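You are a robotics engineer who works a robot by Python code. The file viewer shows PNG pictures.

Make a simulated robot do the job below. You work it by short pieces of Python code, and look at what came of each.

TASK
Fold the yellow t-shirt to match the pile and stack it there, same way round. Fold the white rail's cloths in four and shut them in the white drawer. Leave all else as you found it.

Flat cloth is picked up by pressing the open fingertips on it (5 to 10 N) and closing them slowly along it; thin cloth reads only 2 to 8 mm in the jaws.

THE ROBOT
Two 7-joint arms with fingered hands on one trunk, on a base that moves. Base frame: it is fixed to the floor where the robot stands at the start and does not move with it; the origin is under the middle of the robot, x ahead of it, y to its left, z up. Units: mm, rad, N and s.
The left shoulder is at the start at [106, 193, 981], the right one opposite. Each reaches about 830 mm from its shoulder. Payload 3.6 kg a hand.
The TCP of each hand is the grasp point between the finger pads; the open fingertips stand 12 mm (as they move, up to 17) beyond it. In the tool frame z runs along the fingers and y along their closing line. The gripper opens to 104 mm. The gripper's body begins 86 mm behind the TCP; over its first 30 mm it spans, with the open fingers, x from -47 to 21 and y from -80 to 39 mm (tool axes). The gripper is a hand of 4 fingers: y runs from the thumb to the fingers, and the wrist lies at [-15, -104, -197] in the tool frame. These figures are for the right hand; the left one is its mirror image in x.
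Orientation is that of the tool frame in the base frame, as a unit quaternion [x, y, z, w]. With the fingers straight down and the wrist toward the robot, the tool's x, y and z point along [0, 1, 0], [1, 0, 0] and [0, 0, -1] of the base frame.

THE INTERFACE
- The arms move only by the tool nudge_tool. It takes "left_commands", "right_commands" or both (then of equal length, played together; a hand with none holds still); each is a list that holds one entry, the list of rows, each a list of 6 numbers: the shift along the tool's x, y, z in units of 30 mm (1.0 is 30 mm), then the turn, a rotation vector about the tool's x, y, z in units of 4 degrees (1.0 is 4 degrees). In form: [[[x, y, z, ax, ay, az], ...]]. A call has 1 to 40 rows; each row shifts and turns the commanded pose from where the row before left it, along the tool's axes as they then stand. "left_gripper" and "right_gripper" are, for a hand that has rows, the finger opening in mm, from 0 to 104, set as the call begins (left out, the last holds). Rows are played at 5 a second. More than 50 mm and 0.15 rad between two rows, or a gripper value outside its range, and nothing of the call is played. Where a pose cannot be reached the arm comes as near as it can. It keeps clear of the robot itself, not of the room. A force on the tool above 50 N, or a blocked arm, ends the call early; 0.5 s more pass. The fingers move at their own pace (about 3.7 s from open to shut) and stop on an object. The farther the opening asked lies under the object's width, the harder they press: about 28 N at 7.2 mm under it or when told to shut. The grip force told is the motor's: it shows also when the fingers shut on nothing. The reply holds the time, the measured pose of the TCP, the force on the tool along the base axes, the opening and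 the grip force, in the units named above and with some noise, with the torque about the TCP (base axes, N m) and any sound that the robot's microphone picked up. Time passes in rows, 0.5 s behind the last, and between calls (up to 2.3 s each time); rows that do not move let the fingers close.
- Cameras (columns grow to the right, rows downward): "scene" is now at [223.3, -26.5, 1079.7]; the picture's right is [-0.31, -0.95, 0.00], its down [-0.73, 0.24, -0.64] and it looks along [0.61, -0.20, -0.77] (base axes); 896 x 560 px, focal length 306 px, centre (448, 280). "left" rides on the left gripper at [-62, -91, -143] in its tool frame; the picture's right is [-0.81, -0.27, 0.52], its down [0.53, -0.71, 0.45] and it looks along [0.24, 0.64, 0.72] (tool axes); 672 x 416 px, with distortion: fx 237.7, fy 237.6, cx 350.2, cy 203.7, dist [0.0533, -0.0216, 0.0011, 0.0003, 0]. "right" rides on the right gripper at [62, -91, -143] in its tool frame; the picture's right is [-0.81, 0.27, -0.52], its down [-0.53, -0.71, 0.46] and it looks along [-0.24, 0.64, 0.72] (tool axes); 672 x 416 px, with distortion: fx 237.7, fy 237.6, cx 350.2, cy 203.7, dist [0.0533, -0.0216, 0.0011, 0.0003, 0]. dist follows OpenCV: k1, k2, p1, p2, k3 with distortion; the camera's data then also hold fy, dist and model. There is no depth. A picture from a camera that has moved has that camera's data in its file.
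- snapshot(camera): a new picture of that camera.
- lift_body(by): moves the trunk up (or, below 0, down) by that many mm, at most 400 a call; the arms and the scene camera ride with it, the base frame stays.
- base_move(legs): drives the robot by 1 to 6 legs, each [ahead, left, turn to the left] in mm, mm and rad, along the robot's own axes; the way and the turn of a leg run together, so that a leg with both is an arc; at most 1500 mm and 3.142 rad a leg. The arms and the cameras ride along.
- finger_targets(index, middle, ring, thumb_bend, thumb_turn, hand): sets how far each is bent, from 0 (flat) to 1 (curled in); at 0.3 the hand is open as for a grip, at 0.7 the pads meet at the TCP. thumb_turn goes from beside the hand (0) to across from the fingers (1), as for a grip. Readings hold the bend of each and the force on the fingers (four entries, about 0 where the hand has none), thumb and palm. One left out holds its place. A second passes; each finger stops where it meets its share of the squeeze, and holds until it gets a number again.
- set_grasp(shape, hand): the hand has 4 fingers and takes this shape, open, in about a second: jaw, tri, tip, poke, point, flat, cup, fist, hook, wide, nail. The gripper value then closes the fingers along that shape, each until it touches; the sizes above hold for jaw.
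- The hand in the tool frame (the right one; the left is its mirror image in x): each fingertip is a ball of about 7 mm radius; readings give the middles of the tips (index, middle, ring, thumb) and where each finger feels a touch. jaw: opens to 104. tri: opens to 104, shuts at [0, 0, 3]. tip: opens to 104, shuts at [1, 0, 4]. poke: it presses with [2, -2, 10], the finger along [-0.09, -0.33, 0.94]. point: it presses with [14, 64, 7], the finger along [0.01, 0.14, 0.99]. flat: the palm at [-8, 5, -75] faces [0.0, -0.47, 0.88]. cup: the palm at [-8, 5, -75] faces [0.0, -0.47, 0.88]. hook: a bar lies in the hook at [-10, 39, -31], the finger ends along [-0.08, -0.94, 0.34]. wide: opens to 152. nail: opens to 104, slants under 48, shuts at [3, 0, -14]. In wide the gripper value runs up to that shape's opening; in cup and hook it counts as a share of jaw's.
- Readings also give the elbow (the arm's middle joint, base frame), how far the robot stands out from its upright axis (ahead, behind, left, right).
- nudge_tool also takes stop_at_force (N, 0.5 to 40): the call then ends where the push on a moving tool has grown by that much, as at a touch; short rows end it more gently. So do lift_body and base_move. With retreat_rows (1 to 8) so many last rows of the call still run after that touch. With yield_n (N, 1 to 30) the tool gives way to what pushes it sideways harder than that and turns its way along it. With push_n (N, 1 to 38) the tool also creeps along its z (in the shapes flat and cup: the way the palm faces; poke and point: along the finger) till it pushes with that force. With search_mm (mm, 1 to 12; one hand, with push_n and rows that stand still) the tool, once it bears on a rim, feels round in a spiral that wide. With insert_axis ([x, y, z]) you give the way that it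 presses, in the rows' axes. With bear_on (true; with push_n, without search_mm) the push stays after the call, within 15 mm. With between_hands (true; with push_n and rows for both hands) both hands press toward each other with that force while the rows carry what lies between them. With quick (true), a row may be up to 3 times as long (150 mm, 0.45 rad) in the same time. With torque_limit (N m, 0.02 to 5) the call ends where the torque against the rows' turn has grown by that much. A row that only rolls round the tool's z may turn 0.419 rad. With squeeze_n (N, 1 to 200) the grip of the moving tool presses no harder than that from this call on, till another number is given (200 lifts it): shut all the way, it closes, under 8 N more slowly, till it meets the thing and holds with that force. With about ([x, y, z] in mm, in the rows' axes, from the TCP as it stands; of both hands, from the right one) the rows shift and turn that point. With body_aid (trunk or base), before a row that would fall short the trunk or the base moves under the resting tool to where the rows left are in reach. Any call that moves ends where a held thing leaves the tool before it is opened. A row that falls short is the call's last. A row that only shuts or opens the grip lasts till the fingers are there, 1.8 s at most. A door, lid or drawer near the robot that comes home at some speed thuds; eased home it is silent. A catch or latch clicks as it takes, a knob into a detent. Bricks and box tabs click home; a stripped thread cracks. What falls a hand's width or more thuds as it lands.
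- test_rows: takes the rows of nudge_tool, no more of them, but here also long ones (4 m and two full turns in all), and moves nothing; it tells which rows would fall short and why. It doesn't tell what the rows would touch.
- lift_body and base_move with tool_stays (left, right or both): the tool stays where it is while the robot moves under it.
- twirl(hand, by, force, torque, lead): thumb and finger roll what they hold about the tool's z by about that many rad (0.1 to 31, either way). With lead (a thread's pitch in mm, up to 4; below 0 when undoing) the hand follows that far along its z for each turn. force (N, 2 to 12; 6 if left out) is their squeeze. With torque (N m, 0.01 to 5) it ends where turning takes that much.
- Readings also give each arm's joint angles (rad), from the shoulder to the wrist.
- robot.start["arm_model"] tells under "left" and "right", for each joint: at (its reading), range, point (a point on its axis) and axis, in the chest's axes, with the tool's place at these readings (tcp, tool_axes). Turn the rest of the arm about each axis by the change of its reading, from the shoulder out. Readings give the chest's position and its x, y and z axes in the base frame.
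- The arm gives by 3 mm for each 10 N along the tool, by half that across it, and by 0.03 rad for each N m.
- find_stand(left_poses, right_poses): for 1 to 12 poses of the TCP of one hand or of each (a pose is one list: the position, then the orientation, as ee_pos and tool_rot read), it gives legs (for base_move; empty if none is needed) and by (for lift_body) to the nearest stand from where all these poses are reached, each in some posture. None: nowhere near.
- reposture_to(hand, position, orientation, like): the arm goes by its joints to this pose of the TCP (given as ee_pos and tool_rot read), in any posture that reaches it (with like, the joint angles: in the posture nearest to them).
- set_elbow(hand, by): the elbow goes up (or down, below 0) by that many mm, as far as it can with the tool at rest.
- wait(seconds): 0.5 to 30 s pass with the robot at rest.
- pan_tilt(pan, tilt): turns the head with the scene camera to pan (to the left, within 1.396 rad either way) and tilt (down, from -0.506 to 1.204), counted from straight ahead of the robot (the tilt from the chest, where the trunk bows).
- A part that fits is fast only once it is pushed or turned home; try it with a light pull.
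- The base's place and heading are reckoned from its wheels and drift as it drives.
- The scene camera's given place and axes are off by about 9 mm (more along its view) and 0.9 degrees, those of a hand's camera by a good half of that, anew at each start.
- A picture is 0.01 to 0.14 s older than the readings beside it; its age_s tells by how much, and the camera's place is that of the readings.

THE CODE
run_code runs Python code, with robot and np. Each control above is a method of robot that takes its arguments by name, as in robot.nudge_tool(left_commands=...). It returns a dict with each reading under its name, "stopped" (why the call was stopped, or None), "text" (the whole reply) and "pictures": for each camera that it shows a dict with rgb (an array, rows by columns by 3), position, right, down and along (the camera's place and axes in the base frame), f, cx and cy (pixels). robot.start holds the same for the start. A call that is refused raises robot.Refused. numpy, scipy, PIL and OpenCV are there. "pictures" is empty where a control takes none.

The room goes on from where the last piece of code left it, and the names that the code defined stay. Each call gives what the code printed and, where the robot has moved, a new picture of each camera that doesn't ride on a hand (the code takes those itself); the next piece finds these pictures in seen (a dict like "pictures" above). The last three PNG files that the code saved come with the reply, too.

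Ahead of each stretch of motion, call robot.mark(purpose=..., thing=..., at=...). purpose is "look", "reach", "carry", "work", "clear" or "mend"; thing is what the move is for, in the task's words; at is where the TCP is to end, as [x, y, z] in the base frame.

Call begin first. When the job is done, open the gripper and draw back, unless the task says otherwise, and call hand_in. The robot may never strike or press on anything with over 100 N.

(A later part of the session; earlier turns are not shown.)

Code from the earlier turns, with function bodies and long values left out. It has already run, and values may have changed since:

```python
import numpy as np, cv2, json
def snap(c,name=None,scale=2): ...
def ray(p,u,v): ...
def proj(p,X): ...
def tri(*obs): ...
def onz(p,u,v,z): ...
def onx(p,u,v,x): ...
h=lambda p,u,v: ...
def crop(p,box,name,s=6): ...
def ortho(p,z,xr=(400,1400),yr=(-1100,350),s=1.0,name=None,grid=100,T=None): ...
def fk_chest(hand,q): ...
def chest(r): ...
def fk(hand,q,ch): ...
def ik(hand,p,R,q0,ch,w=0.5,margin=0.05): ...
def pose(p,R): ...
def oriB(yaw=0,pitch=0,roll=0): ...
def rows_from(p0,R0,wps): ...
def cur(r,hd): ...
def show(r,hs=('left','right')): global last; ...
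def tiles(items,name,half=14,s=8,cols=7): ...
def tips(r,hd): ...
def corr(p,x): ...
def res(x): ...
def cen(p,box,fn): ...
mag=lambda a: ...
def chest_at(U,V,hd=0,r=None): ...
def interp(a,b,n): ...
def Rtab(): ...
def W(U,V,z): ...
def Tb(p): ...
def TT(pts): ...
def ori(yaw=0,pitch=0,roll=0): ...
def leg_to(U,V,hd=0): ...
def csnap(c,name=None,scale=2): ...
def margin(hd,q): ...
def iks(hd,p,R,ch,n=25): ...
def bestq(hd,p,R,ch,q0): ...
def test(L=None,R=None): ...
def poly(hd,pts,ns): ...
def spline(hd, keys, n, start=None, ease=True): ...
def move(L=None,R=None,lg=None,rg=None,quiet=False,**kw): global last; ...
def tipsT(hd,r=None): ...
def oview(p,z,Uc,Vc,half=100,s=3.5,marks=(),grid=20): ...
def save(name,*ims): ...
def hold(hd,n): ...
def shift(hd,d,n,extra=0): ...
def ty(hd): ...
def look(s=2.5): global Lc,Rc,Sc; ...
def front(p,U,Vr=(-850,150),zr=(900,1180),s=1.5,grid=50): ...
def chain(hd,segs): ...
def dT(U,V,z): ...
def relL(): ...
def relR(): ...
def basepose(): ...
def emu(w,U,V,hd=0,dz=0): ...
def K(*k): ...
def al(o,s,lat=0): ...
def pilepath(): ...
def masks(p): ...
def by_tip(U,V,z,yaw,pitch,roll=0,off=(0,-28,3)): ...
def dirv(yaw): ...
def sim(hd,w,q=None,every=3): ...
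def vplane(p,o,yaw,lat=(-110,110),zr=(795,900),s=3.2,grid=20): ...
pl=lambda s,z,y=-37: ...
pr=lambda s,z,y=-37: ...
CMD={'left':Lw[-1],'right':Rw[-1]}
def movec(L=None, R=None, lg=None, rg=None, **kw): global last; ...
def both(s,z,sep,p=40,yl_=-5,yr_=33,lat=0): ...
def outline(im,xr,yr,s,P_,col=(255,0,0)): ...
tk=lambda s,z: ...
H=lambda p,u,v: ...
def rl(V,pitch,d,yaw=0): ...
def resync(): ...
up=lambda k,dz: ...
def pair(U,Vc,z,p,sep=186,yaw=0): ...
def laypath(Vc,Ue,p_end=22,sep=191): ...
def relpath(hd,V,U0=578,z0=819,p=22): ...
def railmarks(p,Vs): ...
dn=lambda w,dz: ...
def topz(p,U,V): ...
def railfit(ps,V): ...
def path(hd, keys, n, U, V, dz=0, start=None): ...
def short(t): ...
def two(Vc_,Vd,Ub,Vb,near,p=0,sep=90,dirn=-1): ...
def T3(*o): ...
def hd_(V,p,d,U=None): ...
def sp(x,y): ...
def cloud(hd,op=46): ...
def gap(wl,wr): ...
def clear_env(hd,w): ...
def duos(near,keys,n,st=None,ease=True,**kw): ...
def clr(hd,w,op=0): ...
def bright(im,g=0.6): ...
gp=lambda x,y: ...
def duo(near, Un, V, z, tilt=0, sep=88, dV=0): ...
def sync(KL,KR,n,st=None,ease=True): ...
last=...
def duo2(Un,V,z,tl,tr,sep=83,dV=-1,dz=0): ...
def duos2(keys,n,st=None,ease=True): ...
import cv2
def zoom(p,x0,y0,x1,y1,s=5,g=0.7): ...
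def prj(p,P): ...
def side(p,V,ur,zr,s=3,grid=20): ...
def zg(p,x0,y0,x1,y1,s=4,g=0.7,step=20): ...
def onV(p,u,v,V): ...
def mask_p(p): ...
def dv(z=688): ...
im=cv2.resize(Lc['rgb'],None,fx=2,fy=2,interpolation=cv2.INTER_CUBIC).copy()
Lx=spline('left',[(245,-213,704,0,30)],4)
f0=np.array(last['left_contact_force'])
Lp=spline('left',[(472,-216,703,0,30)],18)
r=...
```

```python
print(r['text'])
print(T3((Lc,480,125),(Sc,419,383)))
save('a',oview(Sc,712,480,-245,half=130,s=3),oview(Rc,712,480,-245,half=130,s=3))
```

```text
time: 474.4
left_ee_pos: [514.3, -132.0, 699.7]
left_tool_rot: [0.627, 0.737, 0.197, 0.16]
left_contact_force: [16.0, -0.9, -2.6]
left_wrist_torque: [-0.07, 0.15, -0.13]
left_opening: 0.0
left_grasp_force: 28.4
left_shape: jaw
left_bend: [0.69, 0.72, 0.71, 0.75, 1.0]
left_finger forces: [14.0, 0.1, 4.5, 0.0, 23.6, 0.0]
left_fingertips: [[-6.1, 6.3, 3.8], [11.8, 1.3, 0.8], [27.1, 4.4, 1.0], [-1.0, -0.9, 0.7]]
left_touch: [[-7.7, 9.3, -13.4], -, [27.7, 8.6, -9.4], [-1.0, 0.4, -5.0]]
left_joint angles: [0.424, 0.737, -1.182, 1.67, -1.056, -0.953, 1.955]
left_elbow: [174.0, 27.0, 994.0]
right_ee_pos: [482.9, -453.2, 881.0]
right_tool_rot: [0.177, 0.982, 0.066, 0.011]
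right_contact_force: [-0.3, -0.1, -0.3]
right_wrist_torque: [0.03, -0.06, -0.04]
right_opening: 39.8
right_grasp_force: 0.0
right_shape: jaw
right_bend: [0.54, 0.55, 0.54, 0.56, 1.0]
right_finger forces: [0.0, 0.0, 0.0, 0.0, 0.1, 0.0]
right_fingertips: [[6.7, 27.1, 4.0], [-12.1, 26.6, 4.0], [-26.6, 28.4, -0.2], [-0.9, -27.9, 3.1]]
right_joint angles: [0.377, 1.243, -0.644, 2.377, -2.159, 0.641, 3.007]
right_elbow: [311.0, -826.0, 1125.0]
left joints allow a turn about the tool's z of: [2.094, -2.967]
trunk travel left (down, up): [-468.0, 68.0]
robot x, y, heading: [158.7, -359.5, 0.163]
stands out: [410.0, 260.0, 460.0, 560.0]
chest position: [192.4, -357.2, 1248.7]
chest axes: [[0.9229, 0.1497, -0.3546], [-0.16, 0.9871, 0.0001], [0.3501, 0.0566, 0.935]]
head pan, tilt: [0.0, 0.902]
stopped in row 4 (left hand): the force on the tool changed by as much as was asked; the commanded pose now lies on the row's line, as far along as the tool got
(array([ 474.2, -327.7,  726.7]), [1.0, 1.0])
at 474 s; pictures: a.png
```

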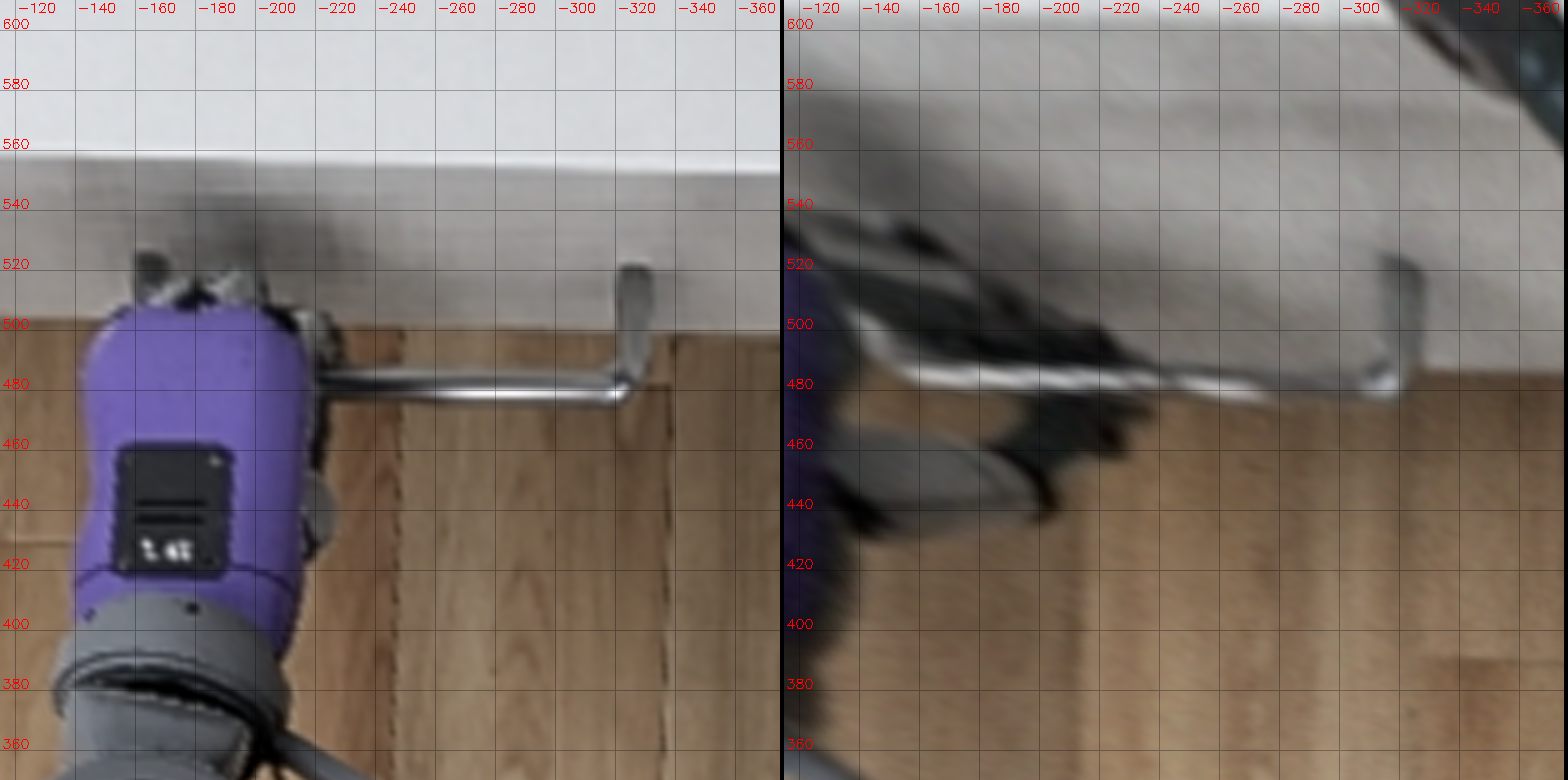

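```python
d=W(8,0,0)-W(0,0,0)
r=move(shift('left',d,4,1),None,stop_at_force=22)
print([l for l in r['text'].split('\n') if 'sound' in l or 'click' in l or 'thud' in l])
```

```text
stopped: None t 475.6
  left [ 487.2 -215.3  699.5] err [-6.3 -0.2 -0.2] rot err 0.2 F [5.5, -2.1, -3.2] open 0.0 grip 28.2 ff [9.6, 0.0, 4.3, 0.0, 27.6, 0.1] q [ 0.43  0.74 -1.18  1.67 -1.05 -0.94  1.95]
  >> left joints allow a turn about the tool's z of: [5.236, -3.142]
[]
at 476 s; pictures: scene
```

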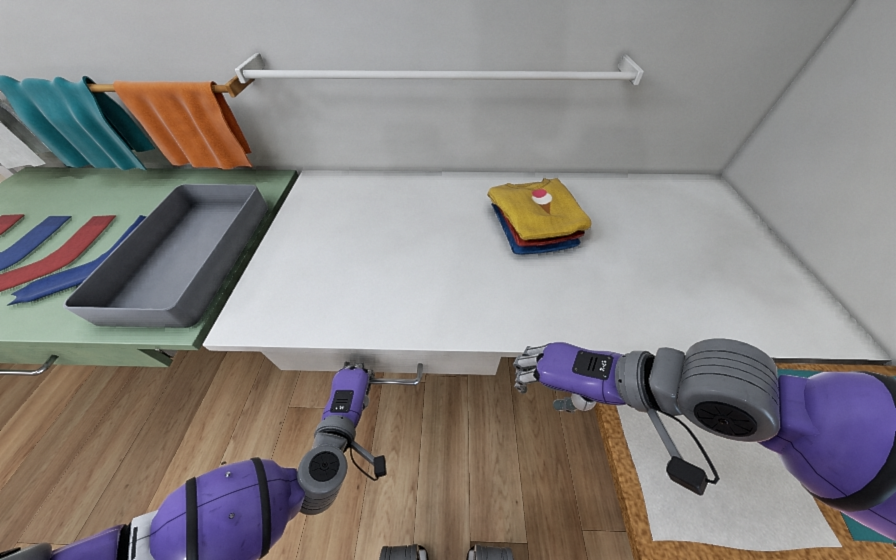

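```python
robot.mark(purpose="clear",thing="white drawer",at=W(370,-170,830).tolist())
L=hold('left',5)
L+=spline('left',[(464,-215,738,0,30)],4,start=L[-1])
r=move(L,None,28)
L=spline('left',[(425,-200,785,0,28),(370,-170,830,0,25)],8,start=cur(last,'left'))
r=move(L,None,60)
look()
save('a',zg(Sc,470,160,610,270,8,g=0.9))
save('b',oview(Sc,712,480,-245,half=130,s=3),oview(Sc,830,850,-620,half=170,s=2.3))
```

```text
stopped: None t 480.5
  left [ 462.8 -213.4  738.6] err [-1.2  1.6  0.6] rot err 0.5 F [-0.3, 0.5, 0.0] open 27.4 grip 0.0 ff [0.1, 0.0, 0.0, 0.0, 0.0, 0.0] q [ 0.36  0.82 -1.16  1.86 -1.04 -1.02  1.9 ]
  >> left joints allow a turn about the tool's z of: [2.094, -2.443]
stopped: None t 482.6
  left [ 370.3 -170.2  830.3] err [ 0.3 -0.2  0.3] rot err 0.3 F [-0.1, 0.5, 0.2] open 58.2 grip 0.0 ff [0.0, 0.1, 0.0, 0.1, 0.0, 0.0] q [ 0.16  1.21 -1.17  2.36 -1.   -1.2   1.86]
  >> left joints allow a turn about the tool's z of: [1.222, -2.094]
at 483 s; pictures: scene, h.png, a.png, b.png
```

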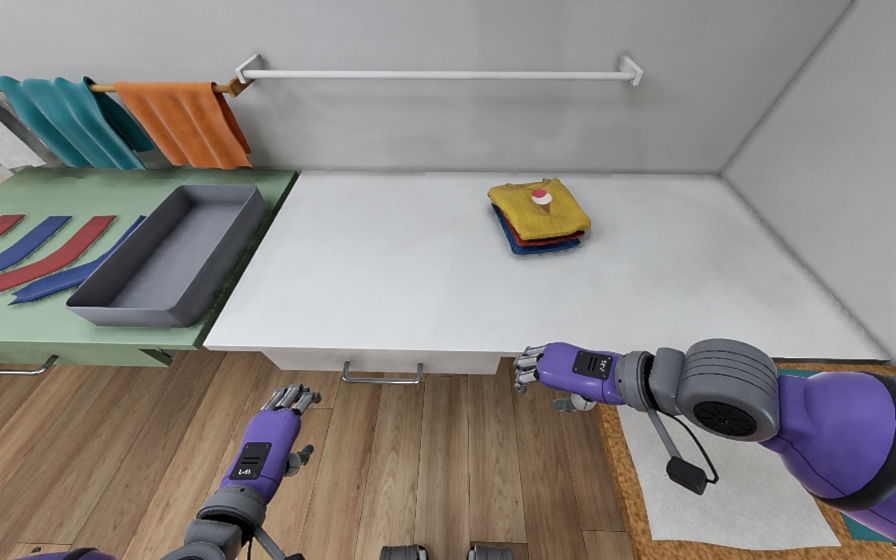

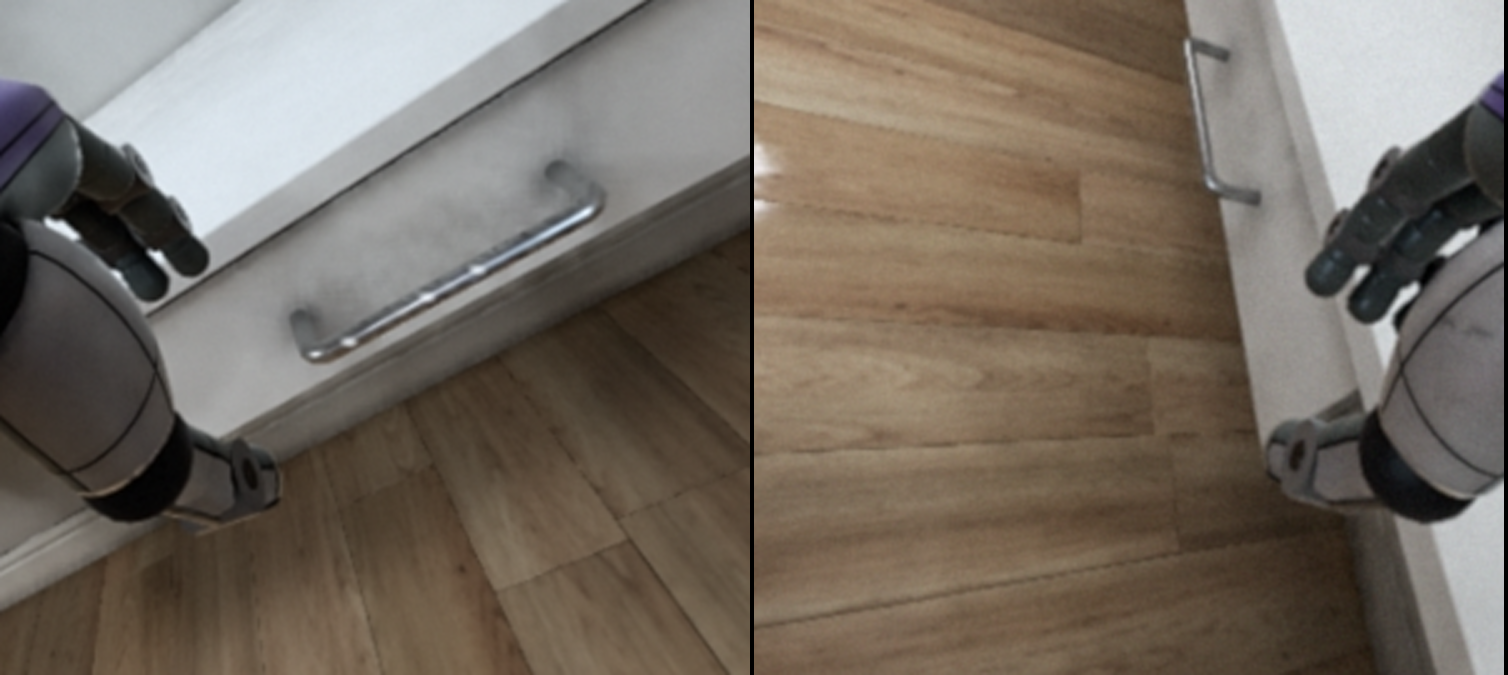

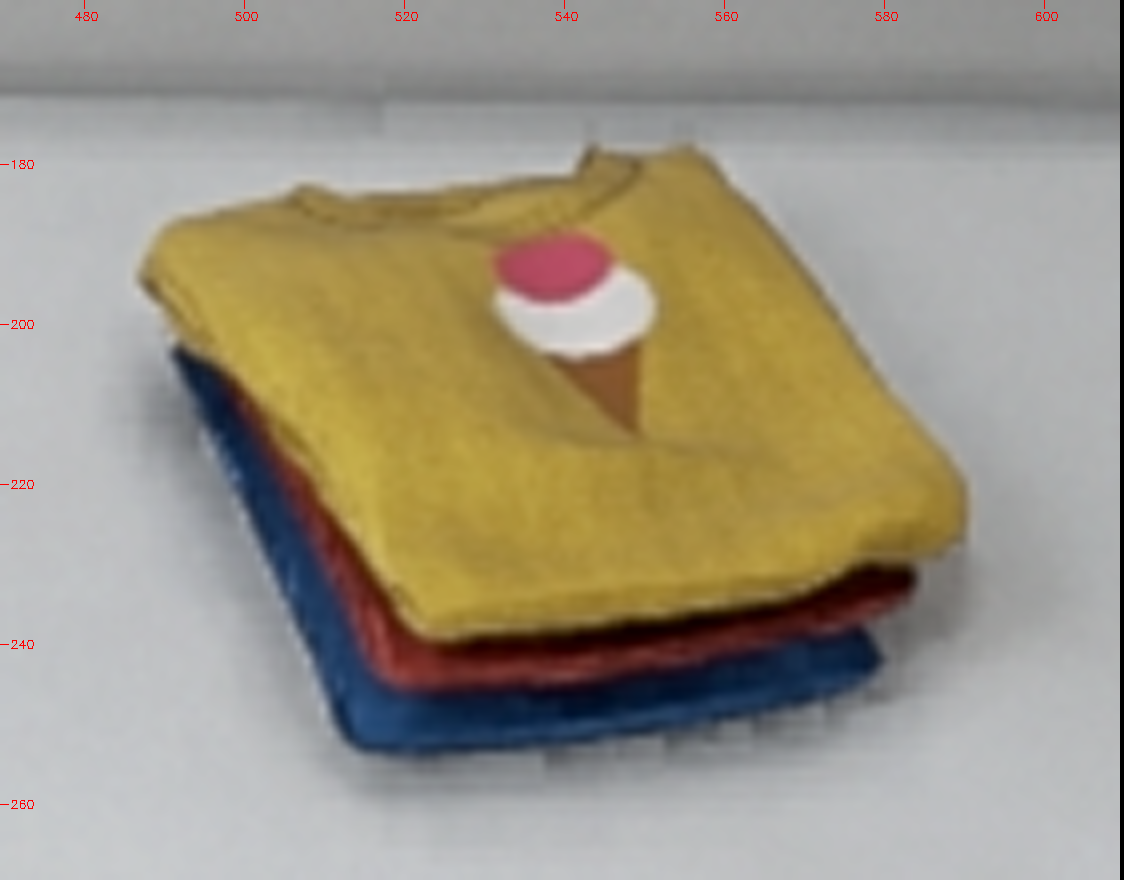

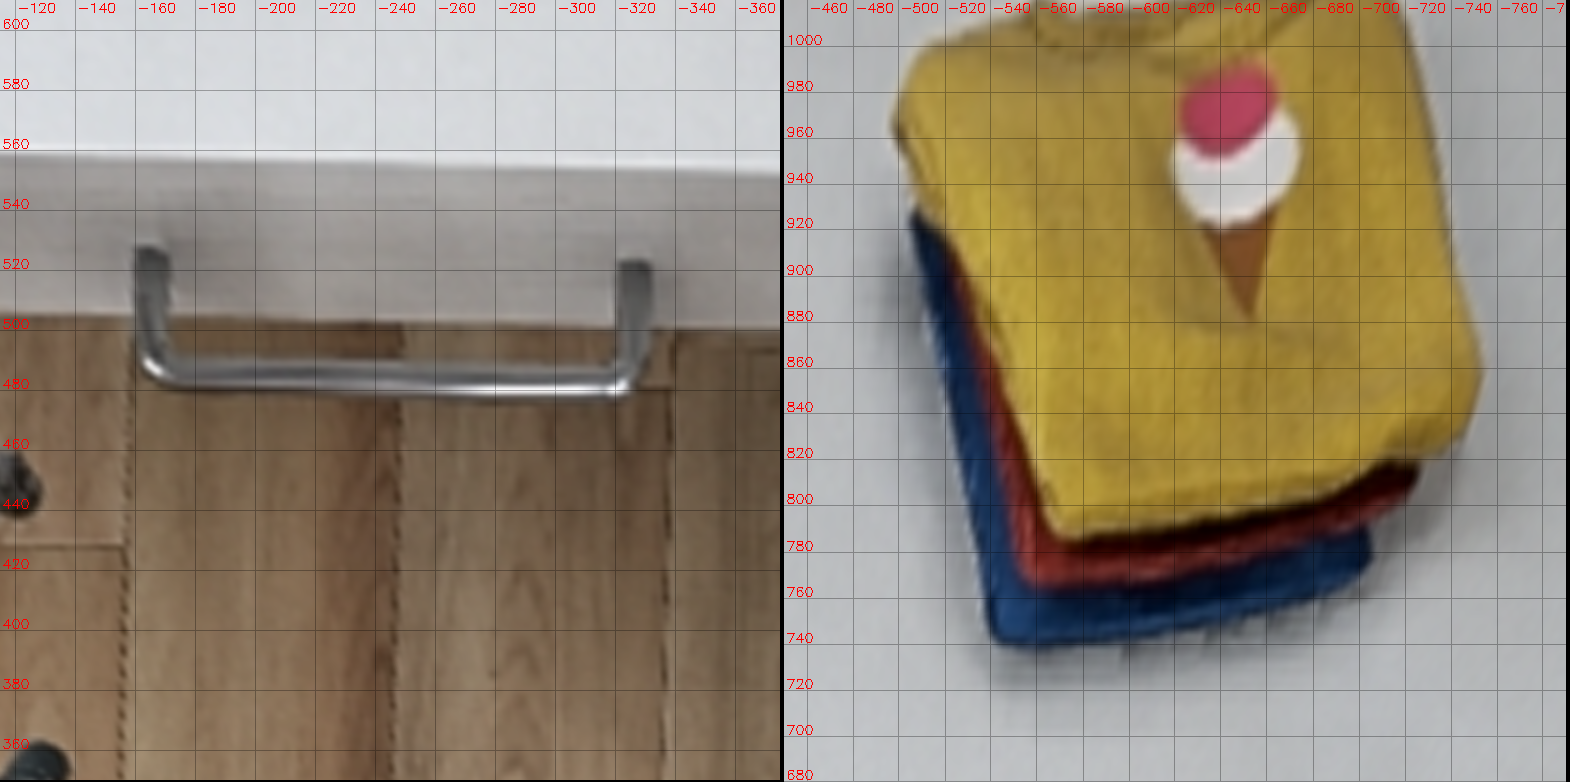

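Request:
hand_in()

```text
Handed in.
```

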